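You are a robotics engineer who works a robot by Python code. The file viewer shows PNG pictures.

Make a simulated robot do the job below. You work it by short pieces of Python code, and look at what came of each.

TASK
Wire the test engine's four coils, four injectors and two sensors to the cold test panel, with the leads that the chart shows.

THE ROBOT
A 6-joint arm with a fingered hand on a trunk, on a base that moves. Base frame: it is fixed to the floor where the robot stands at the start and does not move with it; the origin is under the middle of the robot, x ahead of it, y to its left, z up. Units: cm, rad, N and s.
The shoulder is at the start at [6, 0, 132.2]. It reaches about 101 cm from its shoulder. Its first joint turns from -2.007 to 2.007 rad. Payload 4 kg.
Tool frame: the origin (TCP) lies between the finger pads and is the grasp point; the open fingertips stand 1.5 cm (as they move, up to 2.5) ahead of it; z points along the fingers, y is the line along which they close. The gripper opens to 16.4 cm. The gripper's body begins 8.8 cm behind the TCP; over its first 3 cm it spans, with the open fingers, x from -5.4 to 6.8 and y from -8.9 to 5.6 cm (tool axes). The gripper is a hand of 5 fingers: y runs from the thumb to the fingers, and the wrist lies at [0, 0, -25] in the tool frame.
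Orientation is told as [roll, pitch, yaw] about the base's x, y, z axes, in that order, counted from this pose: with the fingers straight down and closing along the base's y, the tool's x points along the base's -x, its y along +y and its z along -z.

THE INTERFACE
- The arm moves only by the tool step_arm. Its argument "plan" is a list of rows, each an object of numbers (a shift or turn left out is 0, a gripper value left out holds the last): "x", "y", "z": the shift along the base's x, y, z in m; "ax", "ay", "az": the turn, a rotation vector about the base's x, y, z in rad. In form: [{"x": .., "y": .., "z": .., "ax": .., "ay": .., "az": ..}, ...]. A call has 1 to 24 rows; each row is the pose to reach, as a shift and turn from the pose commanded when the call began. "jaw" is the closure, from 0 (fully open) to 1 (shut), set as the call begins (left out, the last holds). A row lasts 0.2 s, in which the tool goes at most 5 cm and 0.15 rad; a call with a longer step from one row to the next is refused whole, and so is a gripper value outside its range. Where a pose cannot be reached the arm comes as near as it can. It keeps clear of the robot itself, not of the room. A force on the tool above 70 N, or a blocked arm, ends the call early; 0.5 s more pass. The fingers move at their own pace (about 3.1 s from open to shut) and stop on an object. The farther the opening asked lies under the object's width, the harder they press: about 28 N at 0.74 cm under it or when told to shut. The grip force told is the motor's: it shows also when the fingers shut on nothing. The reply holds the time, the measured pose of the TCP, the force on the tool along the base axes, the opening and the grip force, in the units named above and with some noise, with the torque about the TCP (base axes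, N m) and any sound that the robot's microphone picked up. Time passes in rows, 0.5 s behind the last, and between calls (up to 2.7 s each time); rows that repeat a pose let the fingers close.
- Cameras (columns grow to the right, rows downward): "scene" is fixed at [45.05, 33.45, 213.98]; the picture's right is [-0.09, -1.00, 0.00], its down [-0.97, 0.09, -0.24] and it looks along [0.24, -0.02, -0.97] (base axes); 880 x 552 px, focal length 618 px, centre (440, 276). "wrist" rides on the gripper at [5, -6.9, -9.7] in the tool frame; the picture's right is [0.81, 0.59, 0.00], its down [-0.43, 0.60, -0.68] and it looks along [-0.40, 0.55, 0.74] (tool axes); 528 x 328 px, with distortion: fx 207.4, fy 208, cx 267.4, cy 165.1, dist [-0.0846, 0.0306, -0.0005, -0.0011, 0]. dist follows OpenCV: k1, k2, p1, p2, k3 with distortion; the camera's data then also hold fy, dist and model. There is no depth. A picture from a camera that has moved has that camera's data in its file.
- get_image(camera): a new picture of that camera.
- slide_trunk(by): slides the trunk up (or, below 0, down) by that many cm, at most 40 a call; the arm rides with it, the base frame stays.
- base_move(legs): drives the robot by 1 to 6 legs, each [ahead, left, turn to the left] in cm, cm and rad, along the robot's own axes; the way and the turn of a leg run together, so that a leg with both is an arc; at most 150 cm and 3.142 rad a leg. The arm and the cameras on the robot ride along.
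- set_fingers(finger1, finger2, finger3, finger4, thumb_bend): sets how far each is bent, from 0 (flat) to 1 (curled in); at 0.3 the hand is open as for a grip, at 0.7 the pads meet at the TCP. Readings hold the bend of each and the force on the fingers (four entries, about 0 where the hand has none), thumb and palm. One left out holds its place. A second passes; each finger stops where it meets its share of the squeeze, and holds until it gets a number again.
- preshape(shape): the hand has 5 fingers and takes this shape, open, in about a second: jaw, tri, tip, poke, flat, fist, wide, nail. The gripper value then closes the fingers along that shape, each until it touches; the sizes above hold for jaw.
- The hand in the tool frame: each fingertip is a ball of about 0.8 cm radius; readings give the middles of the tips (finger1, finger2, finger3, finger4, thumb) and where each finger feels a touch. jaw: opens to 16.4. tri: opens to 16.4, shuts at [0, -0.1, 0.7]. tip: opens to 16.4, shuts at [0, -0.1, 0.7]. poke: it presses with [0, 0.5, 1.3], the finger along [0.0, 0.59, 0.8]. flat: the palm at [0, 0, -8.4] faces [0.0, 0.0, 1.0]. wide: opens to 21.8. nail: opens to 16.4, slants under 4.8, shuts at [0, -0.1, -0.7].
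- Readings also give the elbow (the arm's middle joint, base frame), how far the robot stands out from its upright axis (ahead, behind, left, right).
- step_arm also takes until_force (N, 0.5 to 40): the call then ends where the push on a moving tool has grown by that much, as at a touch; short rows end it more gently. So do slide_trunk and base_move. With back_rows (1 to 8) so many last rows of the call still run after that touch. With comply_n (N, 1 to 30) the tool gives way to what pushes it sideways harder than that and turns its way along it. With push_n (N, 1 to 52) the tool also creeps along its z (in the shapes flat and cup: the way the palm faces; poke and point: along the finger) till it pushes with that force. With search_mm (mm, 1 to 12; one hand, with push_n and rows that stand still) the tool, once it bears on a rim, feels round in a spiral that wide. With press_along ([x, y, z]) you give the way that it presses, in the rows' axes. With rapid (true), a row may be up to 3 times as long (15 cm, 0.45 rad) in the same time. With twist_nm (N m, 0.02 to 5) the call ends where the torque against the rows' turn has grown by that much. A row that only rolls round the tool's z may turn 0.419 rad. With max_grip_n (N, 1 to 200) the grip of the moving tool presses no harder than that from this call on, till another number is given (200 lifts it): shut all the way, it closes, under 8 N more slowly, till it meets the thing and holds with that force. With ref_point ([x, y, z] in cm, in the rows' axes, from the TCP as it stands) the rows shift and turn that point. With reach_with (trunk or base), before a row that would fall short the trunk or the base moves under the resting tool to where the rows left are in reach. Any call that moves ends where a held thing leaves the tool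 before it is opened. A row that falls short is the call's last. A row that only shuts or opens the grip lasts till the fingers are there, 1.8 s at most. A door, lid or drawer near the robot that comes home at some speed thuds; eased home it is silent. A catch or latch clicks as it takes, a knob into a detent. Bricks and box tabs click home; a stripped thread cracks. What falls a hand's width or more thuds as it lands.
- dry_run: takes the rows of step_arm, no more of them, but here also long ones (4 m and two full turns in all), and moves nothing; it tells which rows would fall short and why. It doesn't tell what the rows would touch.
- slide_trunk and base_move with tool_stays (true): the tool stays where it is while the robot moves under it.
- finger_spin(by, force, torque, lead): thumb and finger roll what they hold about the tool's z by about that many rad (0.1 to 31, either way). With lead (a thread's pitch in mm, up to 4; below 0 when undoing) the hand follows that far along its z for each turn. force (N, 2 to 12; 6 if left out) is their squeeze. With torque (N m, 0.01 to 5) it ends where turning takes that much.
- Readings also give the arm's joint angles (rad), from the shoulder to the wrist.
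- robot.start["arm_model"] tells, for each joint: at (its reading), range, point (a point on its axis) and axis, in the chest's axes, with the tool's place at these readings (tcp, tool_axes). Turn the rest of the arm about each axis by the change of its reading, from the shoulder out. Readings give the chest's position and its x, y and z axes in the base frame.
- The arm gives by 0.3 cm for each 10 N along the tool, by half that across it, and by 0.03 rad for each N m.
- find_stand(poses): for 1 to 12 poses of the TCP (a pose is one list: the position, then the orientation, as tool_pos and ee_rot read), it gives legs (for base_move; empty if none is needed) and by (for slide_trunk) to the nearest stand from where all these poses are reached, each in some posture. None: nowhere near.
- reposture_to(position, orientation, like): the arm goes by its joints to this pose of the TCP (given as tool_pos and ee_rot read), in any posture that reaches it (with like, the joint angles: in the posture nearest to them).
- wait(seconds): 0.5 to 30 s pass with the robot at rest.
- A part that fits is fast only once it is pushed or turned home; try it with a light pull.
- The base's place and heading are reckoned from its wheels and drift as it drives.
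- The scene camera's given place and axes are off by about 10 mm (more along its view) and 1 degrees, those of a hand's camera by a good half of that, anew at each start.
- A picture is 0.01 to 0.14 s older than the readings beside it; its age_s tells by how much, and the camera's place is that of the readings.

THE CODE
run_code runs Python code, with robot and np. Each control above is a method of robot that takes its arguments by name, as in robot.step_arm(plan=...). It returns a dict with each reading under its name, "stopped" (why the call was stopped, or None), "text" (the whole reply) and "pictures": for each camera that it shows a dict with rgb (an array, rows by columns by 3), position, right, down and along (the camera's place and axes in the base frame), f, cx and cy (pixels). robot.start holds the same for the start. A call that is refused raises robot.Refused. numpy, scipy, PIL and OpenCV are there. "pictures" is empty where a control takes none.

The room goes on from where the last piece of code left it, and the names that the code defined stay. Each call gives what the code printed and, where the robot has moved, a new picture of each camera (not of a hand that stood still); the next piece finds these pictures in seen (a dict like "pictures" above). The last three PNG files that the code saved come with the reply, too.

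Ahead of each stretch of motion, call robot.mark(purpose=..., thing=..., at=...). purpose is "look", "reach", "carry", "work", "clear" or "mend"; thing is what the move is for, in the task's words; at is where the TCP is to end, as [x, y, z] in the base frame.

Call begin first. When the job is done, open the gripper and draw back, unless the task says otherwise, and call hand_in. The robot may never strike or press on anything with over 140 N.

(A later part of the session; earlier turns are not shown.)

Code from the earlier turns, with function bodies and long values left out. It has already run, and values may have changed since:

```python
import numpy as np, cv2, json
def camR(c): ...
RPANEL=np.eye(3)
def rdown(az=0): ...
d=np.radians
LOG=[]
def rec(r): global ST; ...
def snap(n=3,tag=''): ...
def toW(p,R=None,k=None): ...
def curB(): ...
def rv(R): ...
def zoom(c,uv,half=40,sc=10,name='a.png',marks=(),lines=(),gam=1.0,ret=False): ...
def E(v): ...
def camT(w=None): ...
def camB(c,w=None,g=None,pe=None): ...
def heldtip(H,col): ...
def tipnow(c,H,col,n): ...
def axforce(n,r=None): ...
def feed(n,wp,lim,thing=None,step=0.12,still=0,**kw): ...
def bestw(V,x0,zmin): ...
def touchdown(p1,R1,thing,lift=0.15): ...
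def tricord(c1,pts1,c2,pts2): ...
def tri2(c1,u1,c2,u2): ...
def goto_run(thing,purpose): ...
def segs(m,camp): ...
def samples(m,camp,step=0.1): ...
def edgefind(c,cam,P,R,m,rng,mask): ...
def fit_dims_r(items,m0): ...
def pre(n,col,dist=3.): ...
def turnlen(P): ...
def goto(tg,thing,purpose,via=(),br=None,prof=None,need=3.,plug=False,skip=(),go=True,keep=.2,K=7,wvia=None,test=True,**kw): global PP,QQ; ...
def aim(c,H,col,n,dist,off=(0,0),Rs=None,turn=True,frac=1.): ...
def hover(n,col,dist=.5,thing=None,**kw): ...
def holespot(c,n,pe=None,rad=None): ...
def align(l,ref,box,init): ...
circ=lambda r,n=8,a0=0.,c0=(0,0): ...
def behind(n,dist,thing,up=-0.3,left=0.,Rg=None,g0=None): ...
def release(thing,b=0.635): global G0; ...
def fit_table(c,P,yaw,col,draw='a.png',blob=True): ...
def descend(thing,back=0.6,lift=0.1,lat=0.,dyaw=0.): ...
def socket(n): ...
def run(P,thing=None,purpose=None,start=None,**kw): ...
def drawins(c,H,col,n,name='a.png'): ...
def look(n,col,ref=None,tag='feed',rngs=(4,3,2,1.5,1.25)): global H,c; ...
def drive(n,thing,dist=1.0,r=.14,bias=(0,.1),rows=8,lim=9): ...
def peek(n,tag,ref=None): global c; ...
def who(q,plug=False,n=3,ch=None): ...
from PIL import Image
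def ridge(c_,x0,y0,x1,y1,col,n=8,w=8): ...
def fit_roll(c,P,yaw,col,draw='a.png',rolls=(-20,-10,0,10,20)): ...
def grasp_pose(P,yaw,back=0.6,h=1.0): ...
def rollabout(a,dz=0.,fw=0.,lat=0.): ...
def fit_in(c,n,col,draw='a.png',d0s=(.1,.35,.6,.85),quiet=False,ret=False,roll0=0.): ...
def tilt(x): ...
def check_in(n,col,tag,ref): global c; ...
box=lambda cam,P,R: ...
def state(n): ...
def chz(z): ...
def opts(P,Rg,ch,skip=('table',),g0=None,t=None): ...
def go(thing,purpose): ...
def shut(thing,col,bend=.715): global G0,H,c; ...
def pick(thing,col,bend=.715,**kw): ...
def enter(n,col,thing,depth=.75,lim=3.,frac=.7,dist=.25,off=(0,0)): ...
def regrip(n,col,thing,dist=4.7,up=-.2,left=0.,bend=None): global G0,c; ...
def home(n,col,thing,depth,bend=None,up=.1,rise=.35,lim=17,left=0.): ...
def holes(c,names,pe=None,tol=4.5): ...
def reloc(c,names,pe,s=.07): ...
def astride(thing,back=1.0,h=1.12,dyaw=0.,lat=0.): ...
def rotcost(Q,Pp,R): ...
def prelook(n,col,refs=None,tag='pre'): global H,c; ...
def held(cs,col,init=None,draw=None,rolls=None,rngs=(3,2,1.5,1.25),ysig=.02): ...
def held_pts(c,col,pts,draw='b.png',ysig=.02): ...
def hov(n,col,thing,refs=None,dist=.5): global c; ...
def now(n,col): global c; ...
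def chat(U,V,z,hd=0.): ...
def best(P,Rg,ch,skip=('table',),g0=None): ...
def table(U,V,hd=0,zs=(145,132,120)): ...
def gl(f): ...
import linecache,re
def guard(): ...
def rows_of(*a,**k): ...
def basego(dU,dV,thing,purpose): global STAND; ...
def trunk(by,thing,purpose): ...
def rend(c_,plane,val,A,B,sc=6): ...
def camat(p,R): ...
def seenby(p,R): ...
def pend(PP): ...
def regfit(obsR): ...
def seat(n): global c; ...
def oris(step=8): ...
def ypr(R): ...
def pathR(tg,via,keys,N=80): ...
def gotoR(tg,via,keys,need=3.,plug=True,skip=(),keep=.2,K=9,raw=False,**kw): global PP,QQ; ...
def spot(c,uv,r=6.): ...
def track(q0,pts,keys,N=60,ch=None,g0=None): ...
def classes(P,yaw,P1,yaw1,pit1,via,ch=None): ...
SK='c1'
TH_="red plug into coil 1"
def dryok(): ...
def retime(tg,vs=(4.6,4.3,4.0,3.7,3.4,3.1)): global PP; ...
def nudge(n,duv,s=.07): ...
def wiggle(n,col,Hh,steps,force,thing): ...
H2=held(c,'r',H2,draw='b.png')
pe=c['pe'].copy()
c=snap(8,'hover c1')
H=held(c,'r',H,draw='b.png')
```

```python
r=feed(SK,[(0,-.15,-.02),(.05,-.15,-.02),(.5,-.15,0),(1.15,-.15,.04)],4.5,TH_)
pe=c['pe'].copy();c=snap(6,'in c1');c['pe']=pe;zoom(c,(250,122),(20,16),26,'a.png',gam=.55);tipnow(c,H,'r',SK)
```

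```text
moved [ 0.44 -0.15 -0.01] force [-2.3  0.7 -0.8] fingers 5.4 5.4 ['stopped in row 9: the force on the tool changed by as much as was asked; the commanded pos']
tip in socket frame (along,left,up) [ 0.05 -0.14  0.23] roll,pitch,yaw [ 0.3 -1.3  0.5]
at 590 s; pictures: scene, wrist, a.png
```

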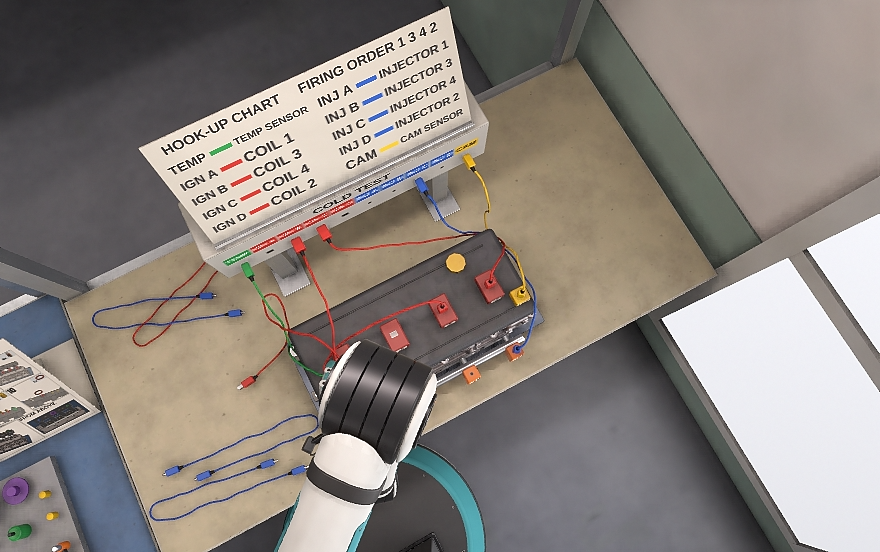

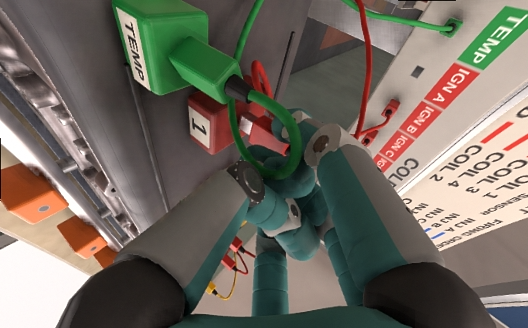

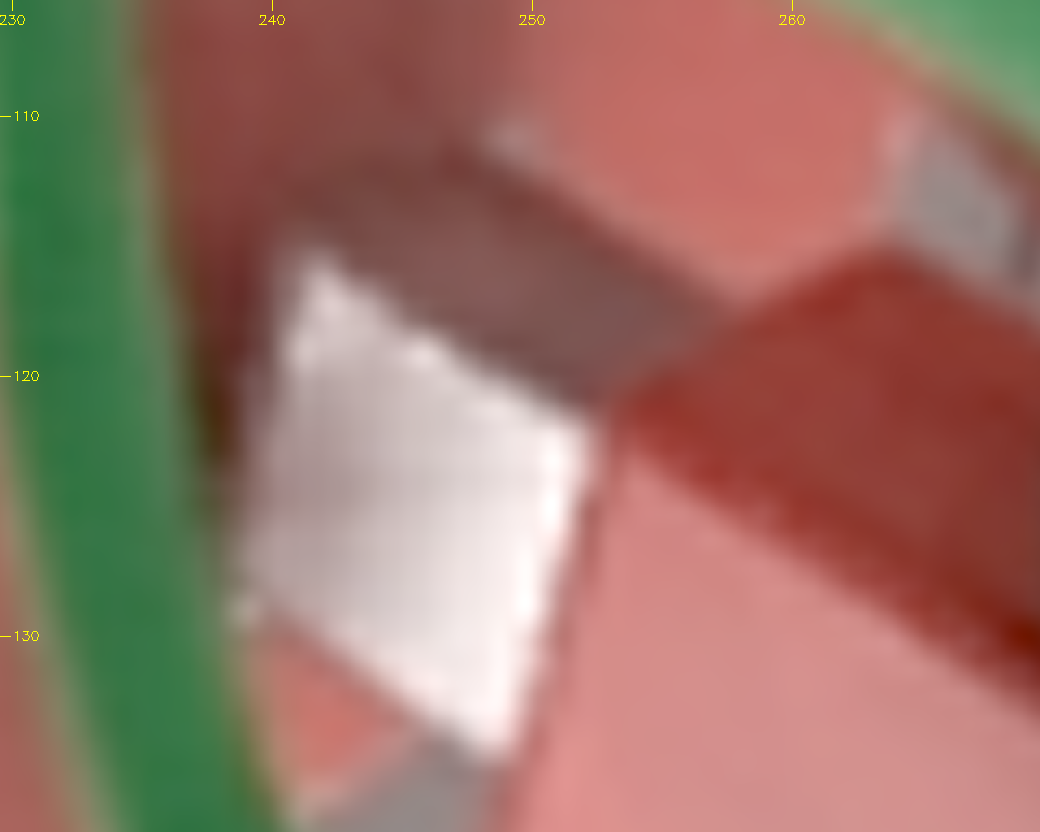

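```python
ks=sorted([k for k in linecache.cache if k.startswith('code')],key=lambda k:int(k[4:]))
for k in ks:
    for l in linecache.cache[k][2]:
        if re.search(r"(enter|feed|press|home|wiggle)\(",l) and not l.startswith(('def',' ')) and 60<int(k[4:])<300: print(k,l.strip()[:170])
print([(i,a['tag']) for i,a in enumerate(LOG) if re.search('c3|c4|IGN',a.get('tag',''))])
```

```text
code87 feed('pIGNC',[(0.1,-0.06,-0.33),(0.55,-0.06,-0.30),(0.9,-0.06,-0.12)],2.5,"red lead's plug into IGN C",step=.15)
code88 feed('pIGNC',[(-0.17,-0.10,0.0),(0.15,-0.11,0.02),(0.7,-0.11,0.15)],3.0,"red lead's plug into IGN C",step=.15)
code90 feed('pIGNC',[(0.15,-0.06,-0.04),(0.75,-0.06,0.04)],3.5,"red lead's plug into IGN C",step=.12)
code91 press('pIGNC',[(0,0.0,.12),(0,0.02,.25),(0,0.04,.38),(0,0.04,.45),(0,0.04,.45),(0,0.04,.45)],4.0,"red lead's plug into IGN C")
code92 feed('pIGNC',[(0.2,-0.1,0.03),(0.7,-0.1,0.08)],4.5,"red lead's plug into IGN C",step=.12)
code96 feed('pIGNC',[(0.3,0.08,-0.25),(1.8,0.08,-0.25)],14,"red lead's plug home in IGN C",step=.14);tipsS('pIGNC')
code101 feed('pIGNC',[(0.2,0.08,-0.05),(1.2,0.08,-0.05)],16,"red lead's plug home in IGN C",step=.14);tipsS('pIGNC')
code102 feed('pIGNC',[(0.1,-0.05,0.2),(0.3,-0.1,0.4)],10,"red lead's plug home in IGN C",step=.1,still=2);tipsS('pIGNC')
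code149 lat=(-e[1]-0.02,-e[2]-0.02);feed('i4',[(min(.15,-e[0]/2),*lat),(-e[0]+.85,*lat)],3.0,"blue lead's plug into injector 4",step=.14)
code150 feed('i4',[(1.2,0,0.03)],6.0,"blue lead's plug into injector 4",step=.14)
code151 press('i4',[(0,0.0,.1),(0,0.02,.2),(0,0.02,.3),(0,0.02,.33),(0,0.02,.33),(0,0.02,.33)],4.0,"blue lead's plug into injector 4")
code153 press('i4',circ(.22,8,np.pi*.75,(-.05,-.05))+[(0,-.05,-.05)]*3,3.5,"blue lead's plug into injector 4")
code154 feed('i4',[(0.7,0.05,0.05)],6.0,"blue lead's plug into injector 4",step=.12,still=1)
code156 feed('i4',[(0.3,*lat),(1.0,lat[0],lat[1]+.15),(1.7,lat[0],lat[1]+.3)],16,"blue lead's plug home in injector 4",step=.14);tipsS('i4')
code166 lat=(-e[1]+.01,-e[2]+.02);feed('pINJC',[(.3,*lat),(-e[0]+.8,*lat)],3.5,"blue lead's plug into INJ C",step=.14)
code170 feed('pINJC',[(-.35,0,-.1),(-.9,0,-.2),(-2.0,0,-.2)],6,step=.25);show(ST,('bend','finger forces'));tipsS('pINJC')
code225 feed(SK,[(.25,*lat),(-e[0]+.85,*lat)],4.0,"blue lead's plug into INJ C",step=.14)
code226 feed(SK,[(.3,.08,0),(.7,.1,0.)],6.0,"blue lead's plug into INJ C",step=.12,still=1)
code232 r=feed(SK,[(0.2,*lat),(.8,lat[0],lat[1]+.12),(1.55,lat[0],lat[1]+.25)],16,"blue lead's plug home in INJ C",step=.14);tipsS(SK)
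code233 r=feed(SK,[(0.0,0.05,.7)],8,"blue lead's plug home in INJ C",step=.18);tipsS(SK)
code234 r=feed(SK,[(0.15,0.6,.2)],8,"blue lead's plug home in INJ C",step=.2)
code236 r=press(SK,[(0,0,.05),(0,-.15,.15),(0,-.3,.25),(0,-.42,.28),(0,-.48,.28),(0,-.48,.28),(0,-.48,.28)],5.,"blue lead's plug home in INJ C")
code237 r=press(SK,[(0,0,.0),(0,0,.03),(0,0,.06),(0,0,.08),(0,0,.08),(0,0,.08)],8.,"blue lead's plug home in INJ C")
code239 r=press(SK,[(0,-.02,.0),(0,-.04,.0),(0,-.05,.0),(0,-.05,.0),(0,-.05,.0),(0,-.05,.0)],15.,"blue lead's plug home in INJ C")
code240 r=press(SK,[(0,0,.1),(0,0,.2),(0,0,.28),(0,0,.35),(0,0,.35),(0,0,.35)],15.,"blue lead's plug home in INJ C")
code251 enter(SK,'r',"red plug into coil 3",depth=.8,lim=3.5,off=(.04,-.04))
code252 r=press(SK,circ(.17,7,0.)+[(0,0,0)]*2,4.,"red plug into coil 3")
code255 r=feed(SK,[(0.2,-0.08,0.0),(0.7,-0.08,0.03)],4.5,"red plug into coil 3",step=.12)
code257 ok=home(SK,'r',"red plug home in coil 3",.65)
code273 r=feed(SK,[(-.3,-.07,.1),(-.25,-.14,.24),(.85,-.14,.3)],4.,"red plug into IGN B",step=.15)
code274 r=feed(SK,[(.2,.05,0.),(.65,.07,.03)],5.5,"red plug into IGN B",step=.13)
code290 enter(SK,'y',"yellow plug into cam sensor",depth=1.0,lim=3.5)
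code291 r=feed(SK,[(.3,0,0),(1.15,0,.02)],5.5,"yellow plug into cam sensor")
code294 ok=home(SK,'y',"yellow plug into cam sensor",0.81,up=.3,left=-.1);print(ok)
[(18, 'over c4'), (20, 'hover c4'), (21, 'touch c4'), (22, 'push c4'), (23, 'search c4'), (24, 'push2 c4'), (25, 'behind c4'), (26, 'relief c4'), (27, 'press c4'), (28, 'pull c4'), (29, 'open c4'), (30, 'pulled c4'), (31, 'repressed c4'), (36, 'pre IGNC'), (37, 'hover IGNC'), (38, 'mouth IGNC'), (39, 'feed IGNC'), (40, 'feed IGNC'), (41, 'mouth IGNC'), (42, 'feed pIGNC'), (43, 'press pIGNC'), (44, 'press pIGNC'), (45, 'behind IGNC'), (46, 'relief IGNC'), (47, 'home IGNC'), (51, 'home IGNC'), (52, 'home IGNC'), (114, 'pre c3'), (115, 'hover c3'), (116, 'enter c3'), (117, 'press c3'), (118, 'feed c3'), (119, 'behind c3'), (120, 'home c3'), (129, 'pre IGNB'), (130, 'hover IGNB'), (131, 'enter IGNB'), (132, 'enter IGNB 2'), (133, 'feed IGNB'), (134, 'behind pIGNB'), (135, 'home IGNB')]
at 590 s; pictures: none, as the robot has not moved
```

```python
st=[(0,-.1,0)]+[(.18*np.cos(a),.18*np.sin(a)-.03,1.5*np.sin(2*a)) for a in -np.pi/2+np.arange(9)*np.pi/4]+[(0,-.03,0),(0,0,0)]
r=wiggle(SK,'r',H,st,3.,TH_)
pe=c['pe'].copy();c=snap(6,'in c1');c['pe']=pe;zoom(c,(250,122),(20,16),26,'a.png',gam=.55);H2=held(c,'r',H,draw='b.png');tipnow(c,H2,'r',SK)
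```

```text
moved [ 0.05 -0.   -0.09] force [-1.9 -0.2 -0.4] fingers [5.6, 5.6] []
held: centre [ 0.89  0.2  -0.58] roll,pitch,yaw [-8.  -1.4  1.9] tip [ 3.48  0.29 -0.51] score 52
tip in socket frame (along,left,up) [ 0.02 -0.2   0.04] roll,pitch,yaw [-0.1 -1.   0.1]
at 593 s; pictures: scene, wrist, a.png, b.png
```

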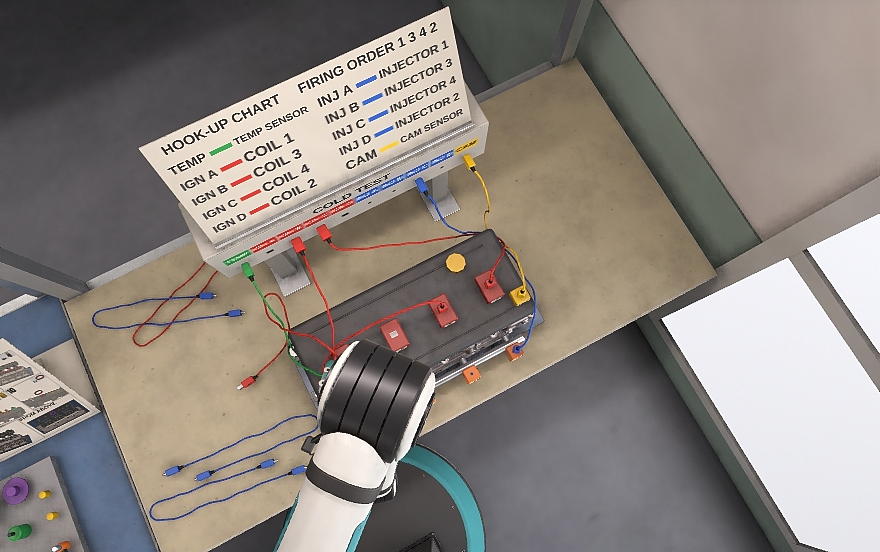

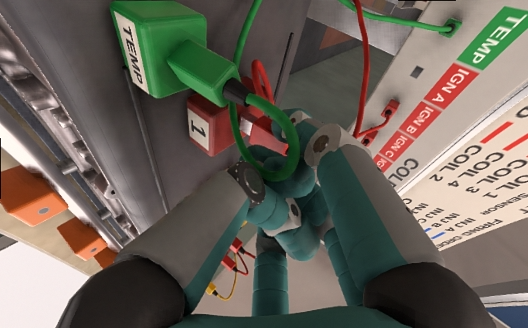

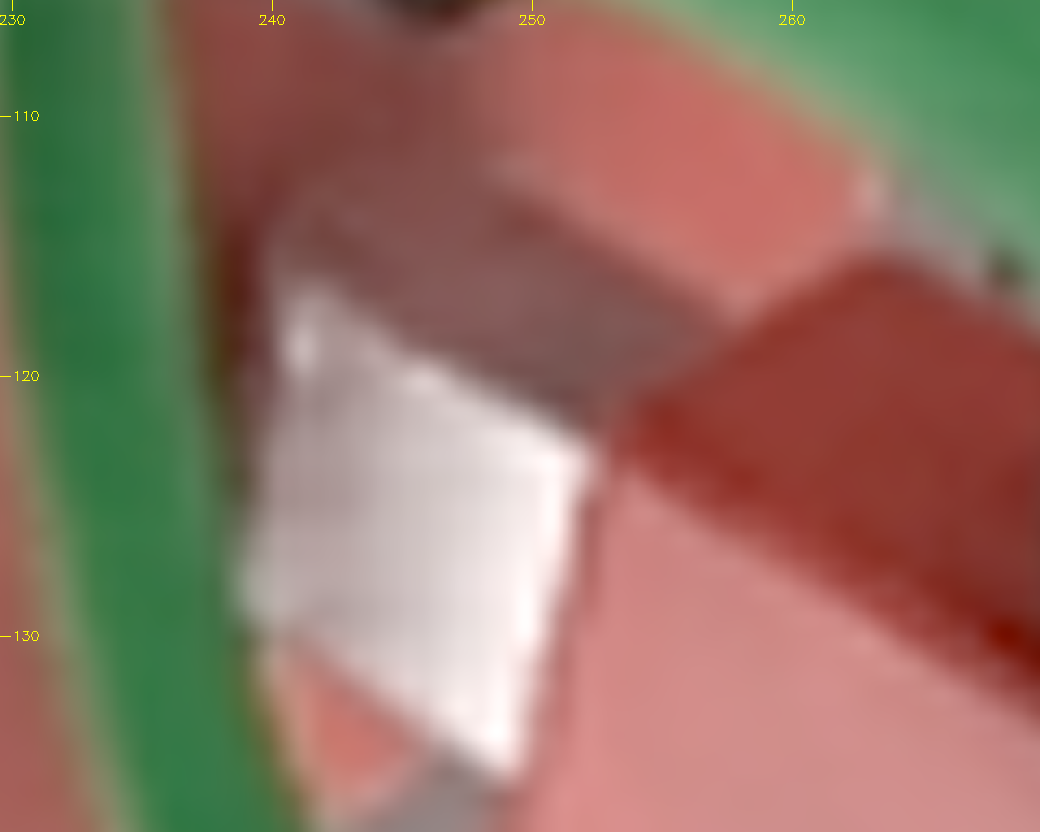

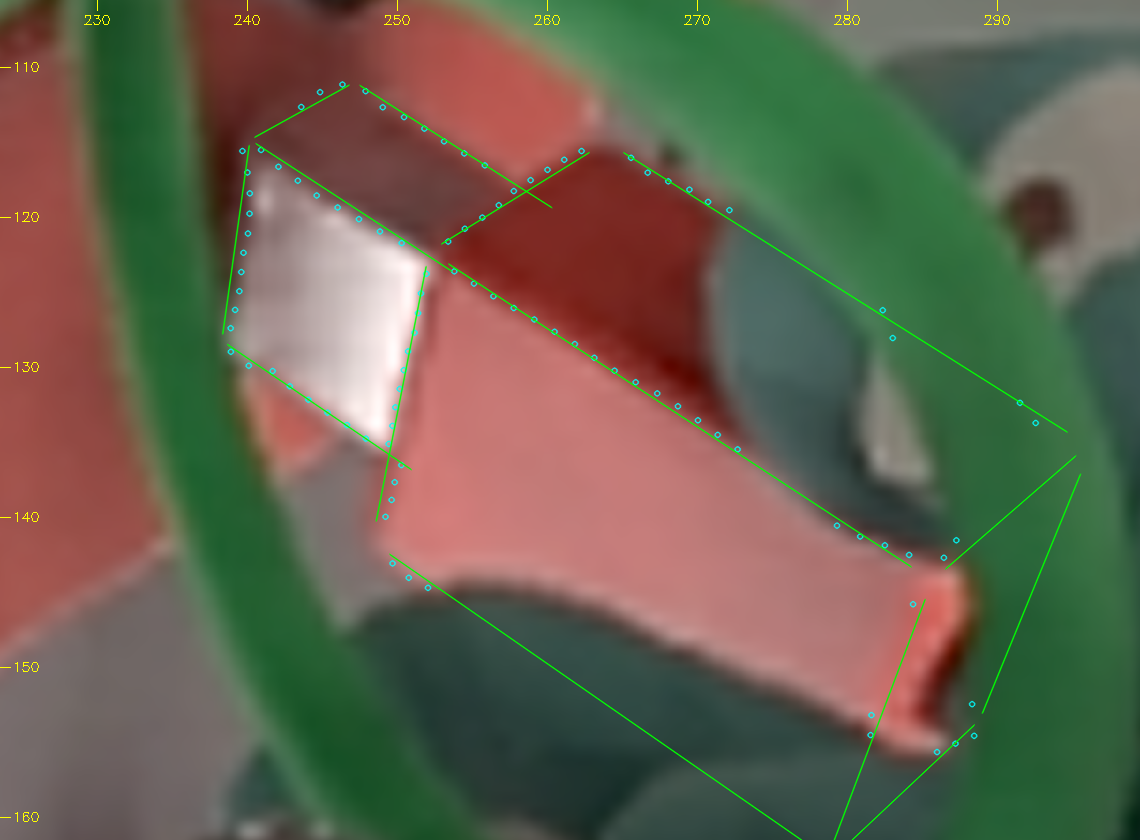

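```python
ims_=[zoom(LOG[i],(248,121),(19,15),9,None,gam=.6,ret=True) for i in(115,116,117,118,130,131,132,133,20,21,22,23)]
for im_,i in zip(ims_,(115,116,117,118,130,131,132,133,20,21,22,23)): cv2.putText(im_,LOG[i]['tag'],(5,260),0,.6,(255,255,255),2)
Image.fromarray(np.vstack([np.hstack(ims_[k:k+4]) for k in(0,4,8)])).save('a.png')
sel=[a for a in LOG[-9:]];ims_=[zoom(a,(248,121),(19,15),9,None,gam=.6,ret=True) for a in sel[-8:]]
for im_,a in zip(ims_,sel[-8:]): cv2.putText(im_,a['tag'],(5,260),0,.6,(255,255,255),2)
Image.fromarray(np.vstack([np.hstack(ims_[k:k+4]) for k in(0,4)])).save('b.png')
for i in(115,116,117,118,131,132,133): print(LOG[i]['tag'],LOG[i]['st']['wrist_force'],LOG[i]['st'].get('mean force'))
```

```text
hover c3 [-0.3, 0.4, -1.0] None
enter c3 [0.3, -0.2, 0.7] None
press c3 [-0.5, 0.1, 3.1] None
feed c3 [-0.7, -1.6, 3.9] None
enter IGNB [-2.7, -0.4, -0.2] None
enter IGNB 2 [-1.5, -0.5, -0.1] None
feed IGNB [-6.1, -3.4, 0.7] None
at 593 s; pictures: a.png, b.png
```

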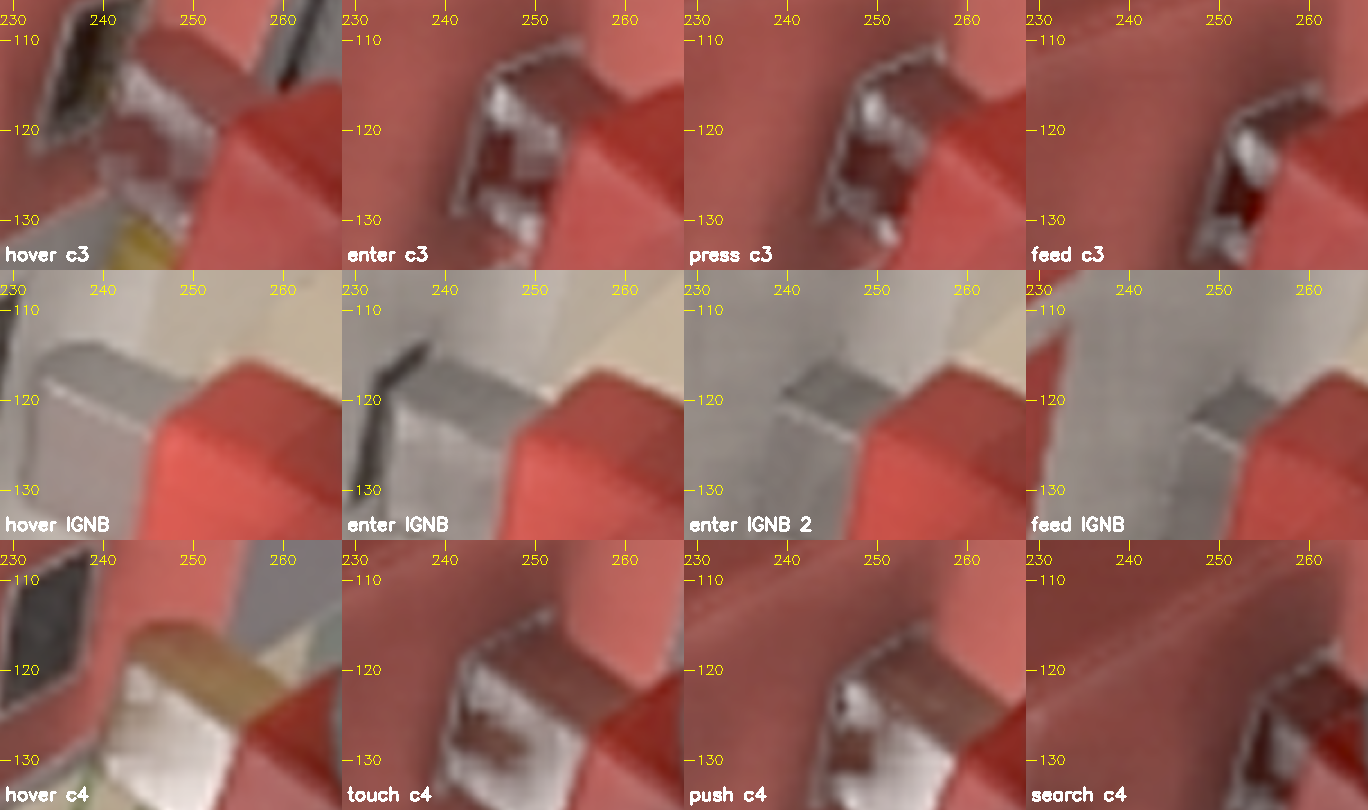

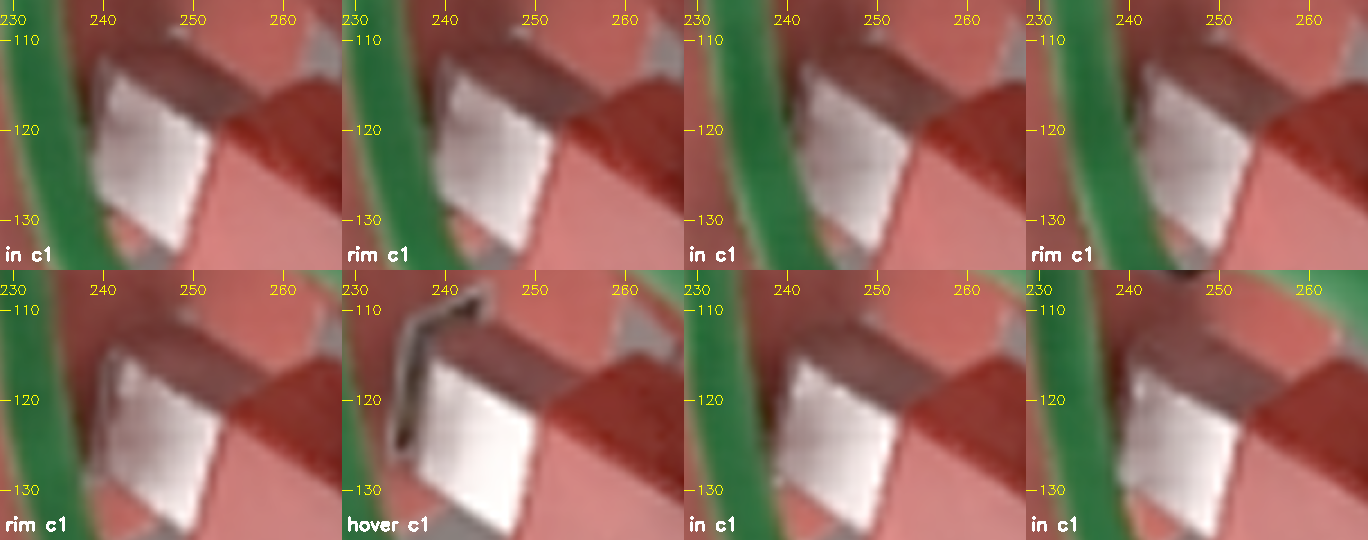

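```python
r=feed(SK,[(-.42,.06,0)],5,TH_,step=.3)
pe=c['pe'].copy();c=snap(8,'hover c1');c['pe']=pe;H=held(c,'r',H,draw='b.png');tipnow(c,H,'r',SK);drawins(c,H,'r',SK);zoom(c,(244,120),(20,16),26,'c.png',gam=.55)
```

```text
moved [-0.43  0.02 -0.04] force [ 0.1  0.1 -0.1] fingers 5.0 4.9 []
held: centre [ 0.93  0.2  -0.49] roll,pitch,yaw [-8.3 -8.6  0.3] tip [ 3.5   0.22 -0.1 ] score 53
tip in socket frame (along,left,up) [-0.33 -0.27  0.43] roll,pitch,yaw [-0.5 -8.1 -2.5]
at 594 s; pictures: scene, wrist, b.png, a.png, c.png
```

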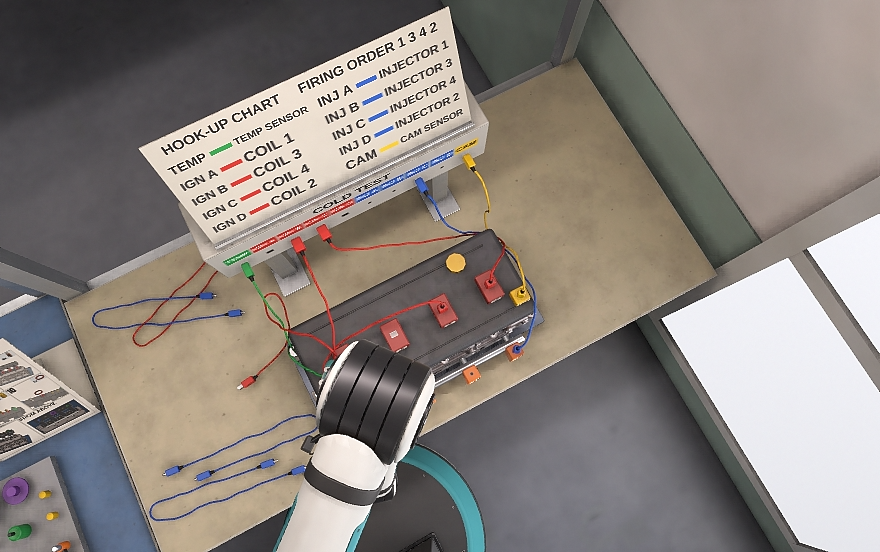

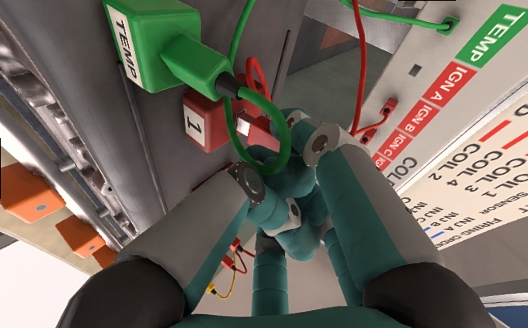

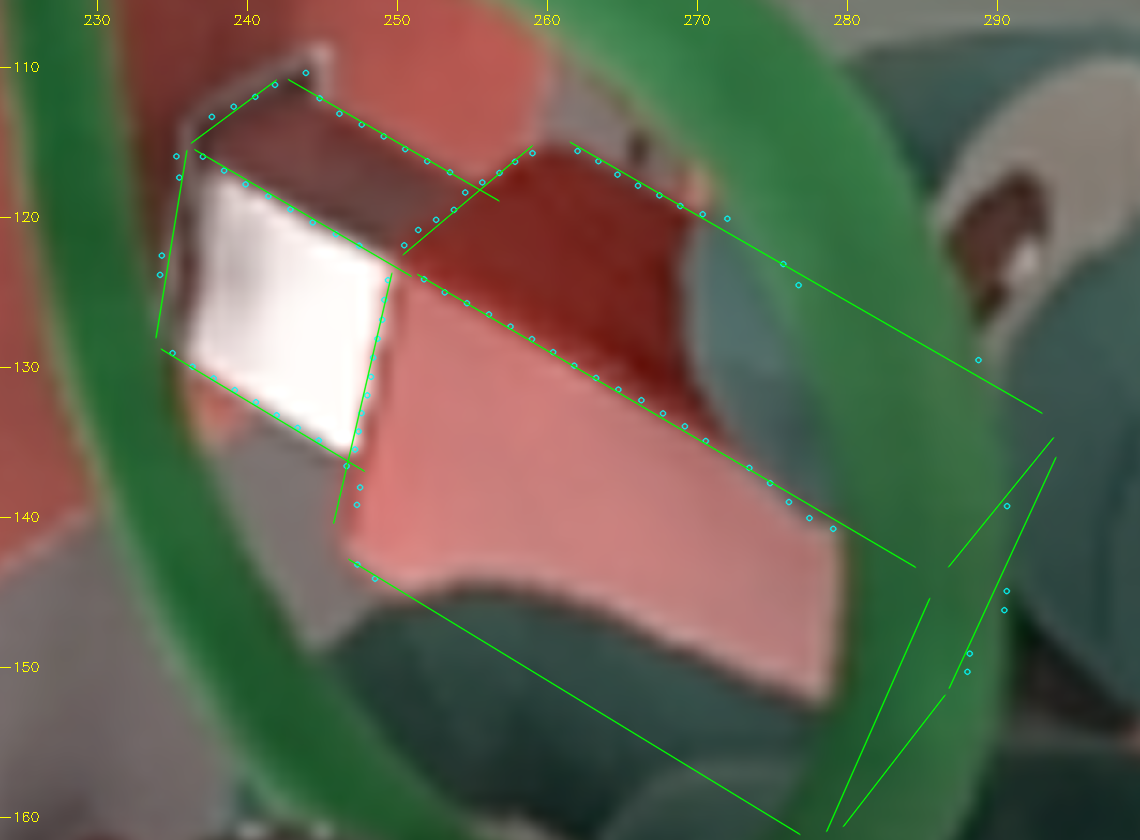

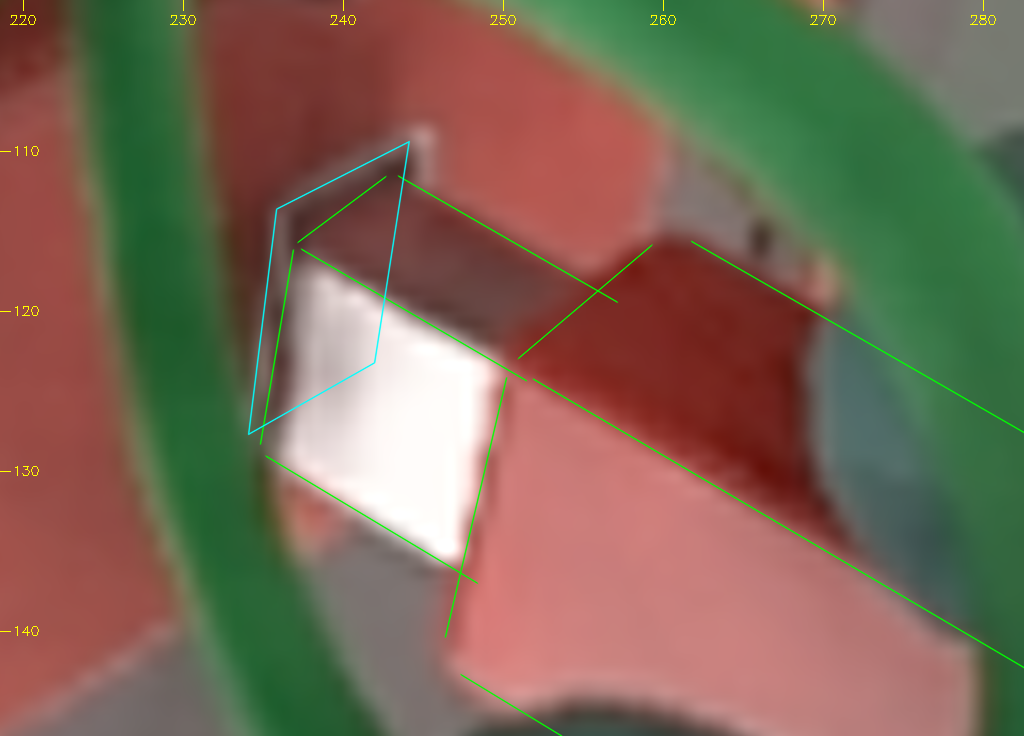

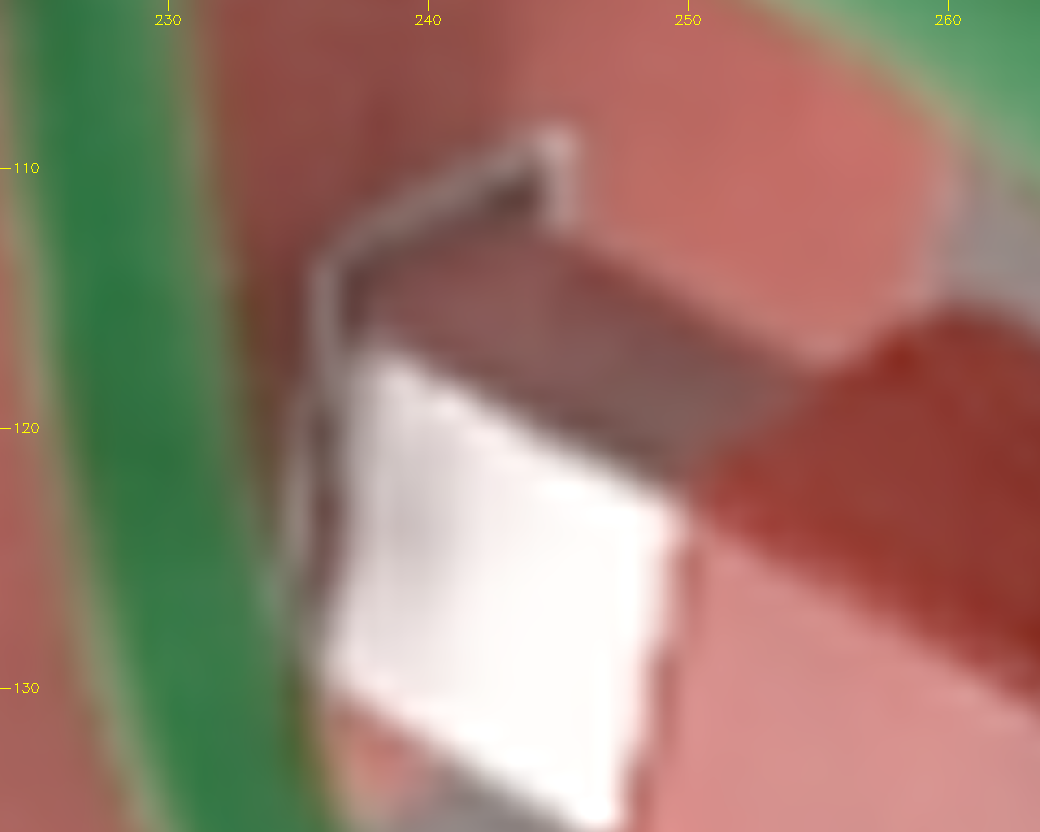

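```python
r=feed(SK,[(0,.03,-.19),(.03,.03,-.19),(.3,.03,-.19),(.6,.03,-.05),(1.25,.03,.3)],6.5,TH_,step=.1)
pe=c['pe'].copy();c=snap(6,'in c1');c['pe']=pe;zoom(c,(250,122),(20,16),26,'a.png',gam=.55);zoom(c,(262,134),(38,28),15,'b.png',gam=.7);state(SK)
```

```text
moved [0.54 0.02 0.08] force [-3.1  0.9  0.8] fingers 5.1 5.5 ['stopped in row 13: the force on the tool changed by as much as was asked; the commanded po']
touch [[-3.52, -1.22, 0.53], [-3.52, 0.63, 0.6]] hand centre [-3.29 -0.63  0.68]
at 597 s; pictures: scene, wrist, a.png, b.png
```

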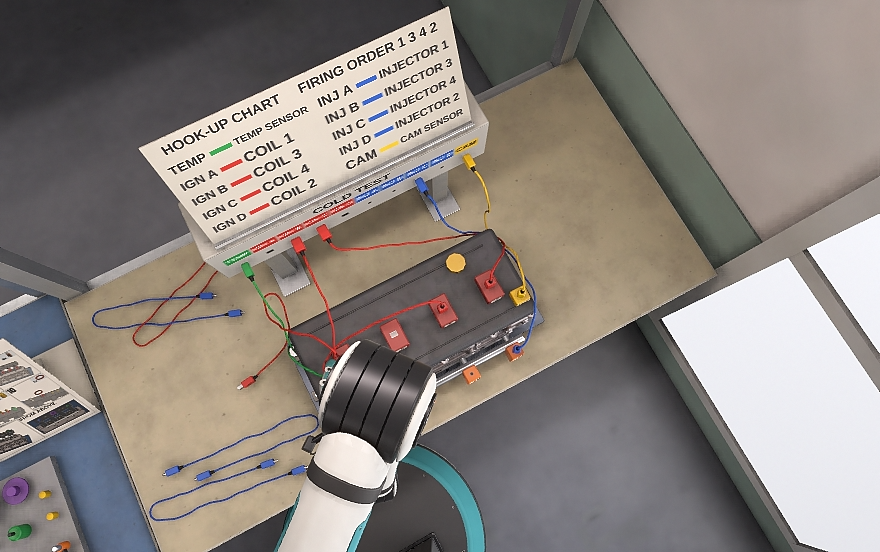

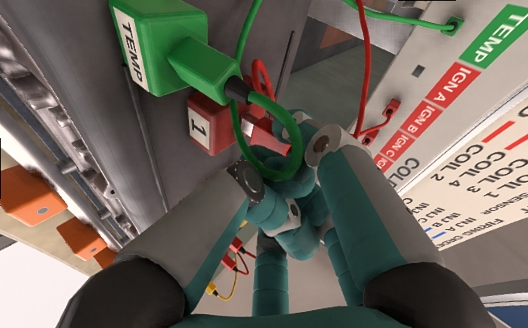

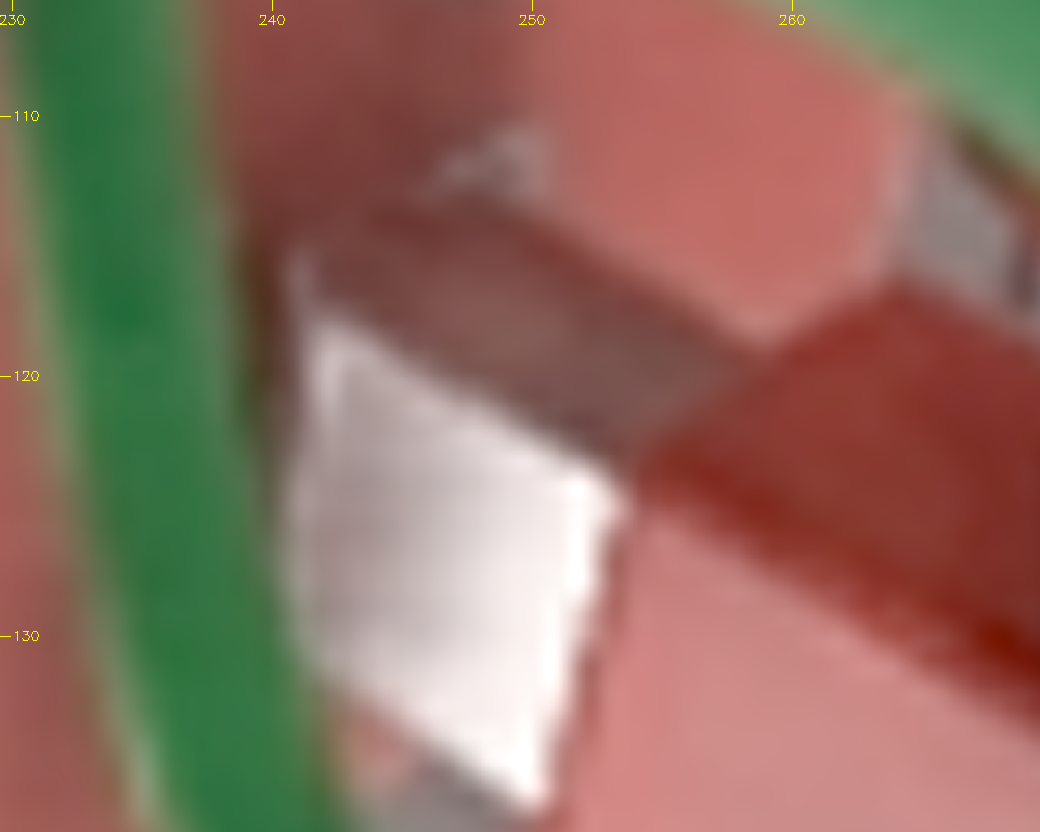

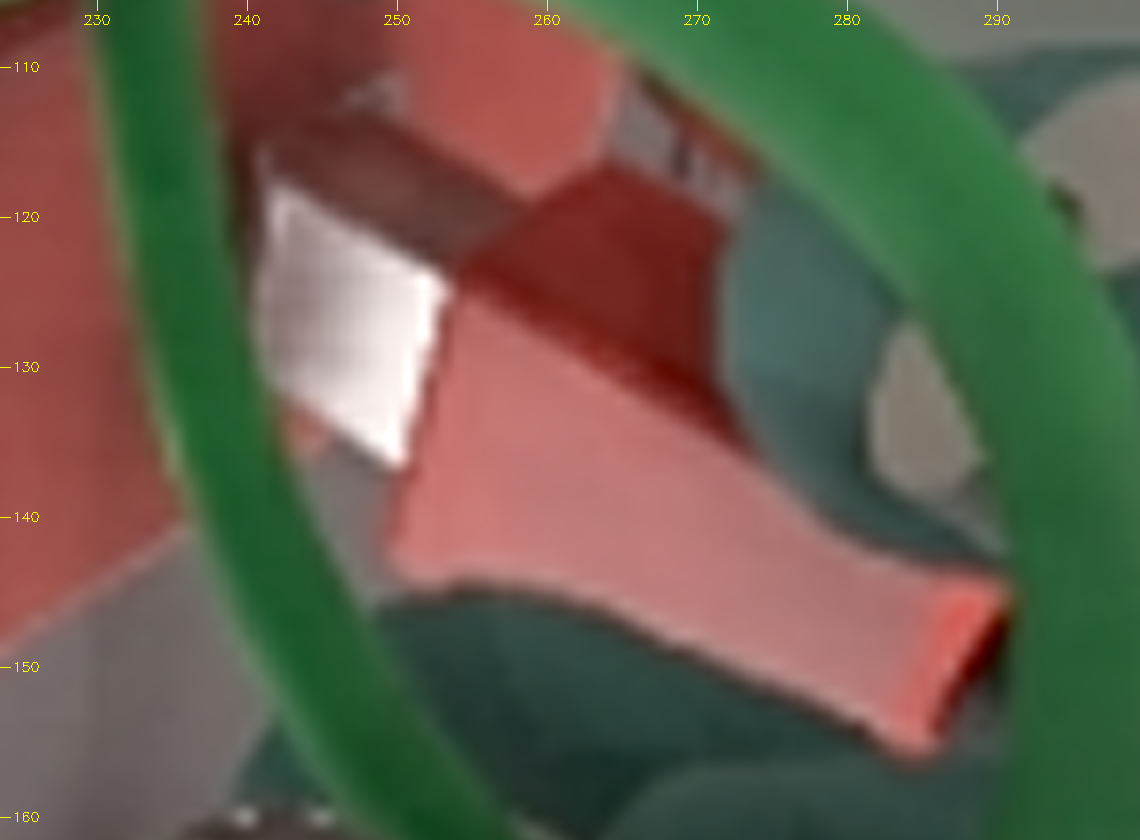

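```python
cnow=c
for i,n in((115,'c3'),(117,'c3'),(118,'c3'),(132,'pIGNB'),(133,'pIGNB'),(22,'c4'),(23,'c4')):
    c_=LOG[i];Hh=held(c_,'r',None);cam=camB(c_,pe=c_.get('pe'));ct=camT()
    Rt=camR(cam)@camR(ct).T;Rs=RPANEL if n[0]=='p' else rdown(0);print('   ',c_['tag'],'roll,pitch,yaw in socket',np.degrees(rv(Rs.T@Rt@Hh[1])).round(1))
Hn=held(c,'r',H2,draw='b.png');tipnow(c,Hn,'r',SK);Hn2=held(c,'r',H2,ysig=.1);tipnow(c,Hn2,'r',SK)
```

```text
held: centre [ 0.97  0.2  -0.62] roll,pitch,yaw [-3.9  3.6 -0.5] tip [ 3.57  0.18 -0.78] score 52
    hover c3 roll,pitch,yaw in socket [-0.8  4.3  3.1]
held: centre [ 0.91  0.2  -0.75] roll,pitch,yaw [-3.7  3.7 -0.9] tip [ 3.5   0.16 -0.91] score 42
    press c3 roll,pitch,yaw in socket [-0.6  1.3  0.4]
held: centre [ 0.84  0.2  -0.63] roll,pitch,yaw [-4.3  2.9  0.3] tip [ 3.44  0.21 -0.77] score 38
    feed c3 roll,pitch,yaw in socket [-1.2  0.5  1.6]
held: centre [ 0.96  0.2  -0.38] roll,pitch,yaw [ -0.1 -15.    1.9] tip [3.47 0.28 0.3 ] score 42
    enter IGNB 2 roll,pitch,yaw in socket [ 2.3 -2.1  0.3]
held: centre [ 0.88  0.2  -0.31] roll,pitch,yaw [  0.5 -17.6   1. ] tip [3.36 0.24 0.47] score 40
    feed IGNB roll,pitch,yaw in socket [ 2.7 -4.6 -0.6]
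held: centre [ 0.3   0.2  -0.19] roll,pitch,yaw [-1.3 11.3  0.9] tip [ 2.85  0.24 -0.7 ] score 30
    push c4 roll,pitch,yaw in socket [ 7.9 12.3  3.9]
held: centre [ 0.56  0.2  -0.61] roll,pitch,yaw [-7.2 11.7  0.4] tip [ 3.11  0.22 -1.14] score 21
    search c4 roll,pitch,yaw in socket [ 2.2 13.   4.4]
held: centre [ 0.94  0.2  -0.66] roll,pitch,yaw [-8.5 -6.5  0.1] tip [ 3.53  0.21 -0.36] score 52
tip in socket frame (along,left,up) [ 0.03 -0.13  0.17] roll,pitch,yaw [-0.6 -5.6 -2.3]
held: centre [ 0.92  0.2  -0.64] roll,pitch,yaw [-8.6 -0.2  3.8] tip [ 3.52  0.37 -0.63] score 54
tip in socket frame (along,left,up) [ 0.03  0.07 -0.07] roll,pitch,yaw [-0.6  0.2  2.2]
at 597 s; pictures: b.png
```

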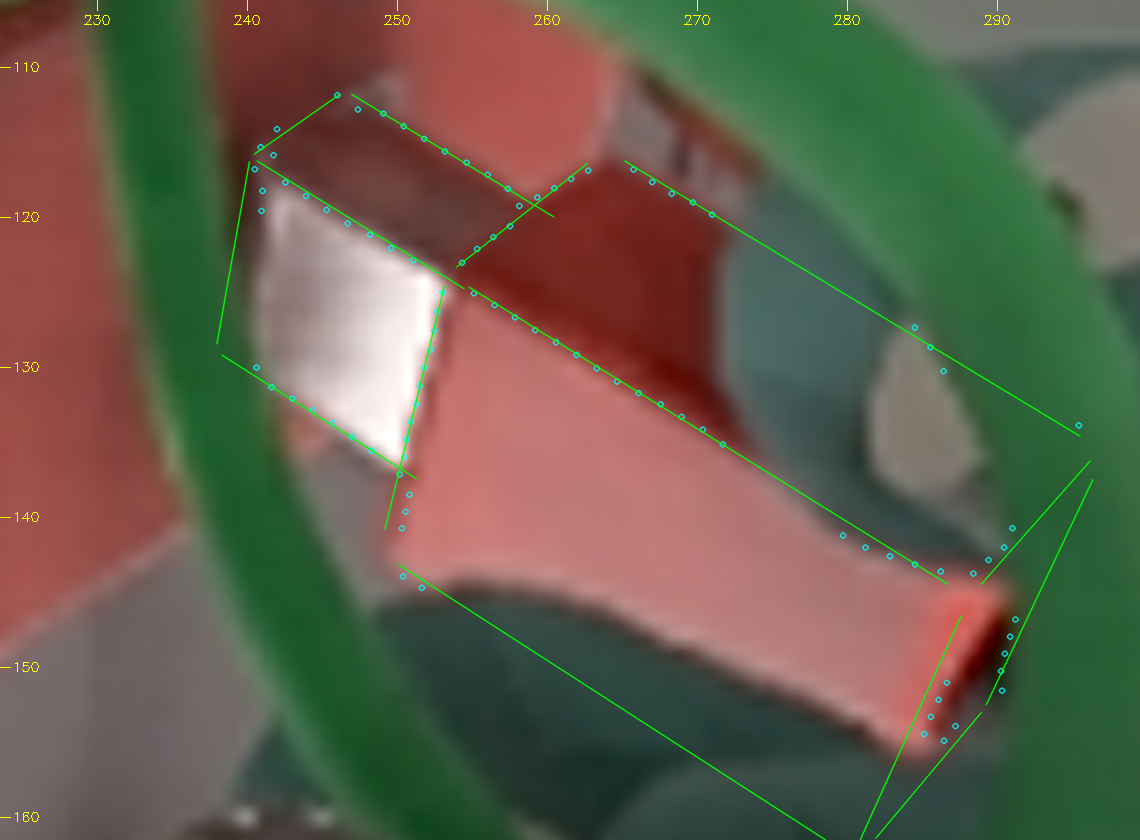

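```python
r=wiggle(SK,'r',Hn2,[(-.08,0,0),(-.16,0,0),(-.24,0,.5),(-.32,0,1),(-.32,0,1),(-.26,0,1),(-.2,0,1),(-.2,0,1)],2.5,TH_)
def peekin(n):
    global c
    pe=c['pe'].copy();c=snap(6,'in '+n);c['pe']=pe;zoom(c,(250,122),(20,16),26,'a.png',gam=.55)
peekin(SK);Hn2=held(c,'r',Hn2,ysig=.1,draw='b.png');tipnow(c,Hn2,'r',SK)
```

```text
moved [-0.07 -0.18 -0.01] force [-3.1  0.   1.2] fingers [4.9, 5.5] []
held: centre [ 0.79  0.2  -0.45] roll,pitch,yaw [-10.5  -0.8   7.4] tip [ 3.36  0.54 -0.42] score 50
tip in socket frame (along,left,up) [-0.15 -0.06  0.1 ] roll,pitch,yaw [-1.6 -1.1  5.8]
at 599 s; pictures: scene, wrist, a.png, b.png
```

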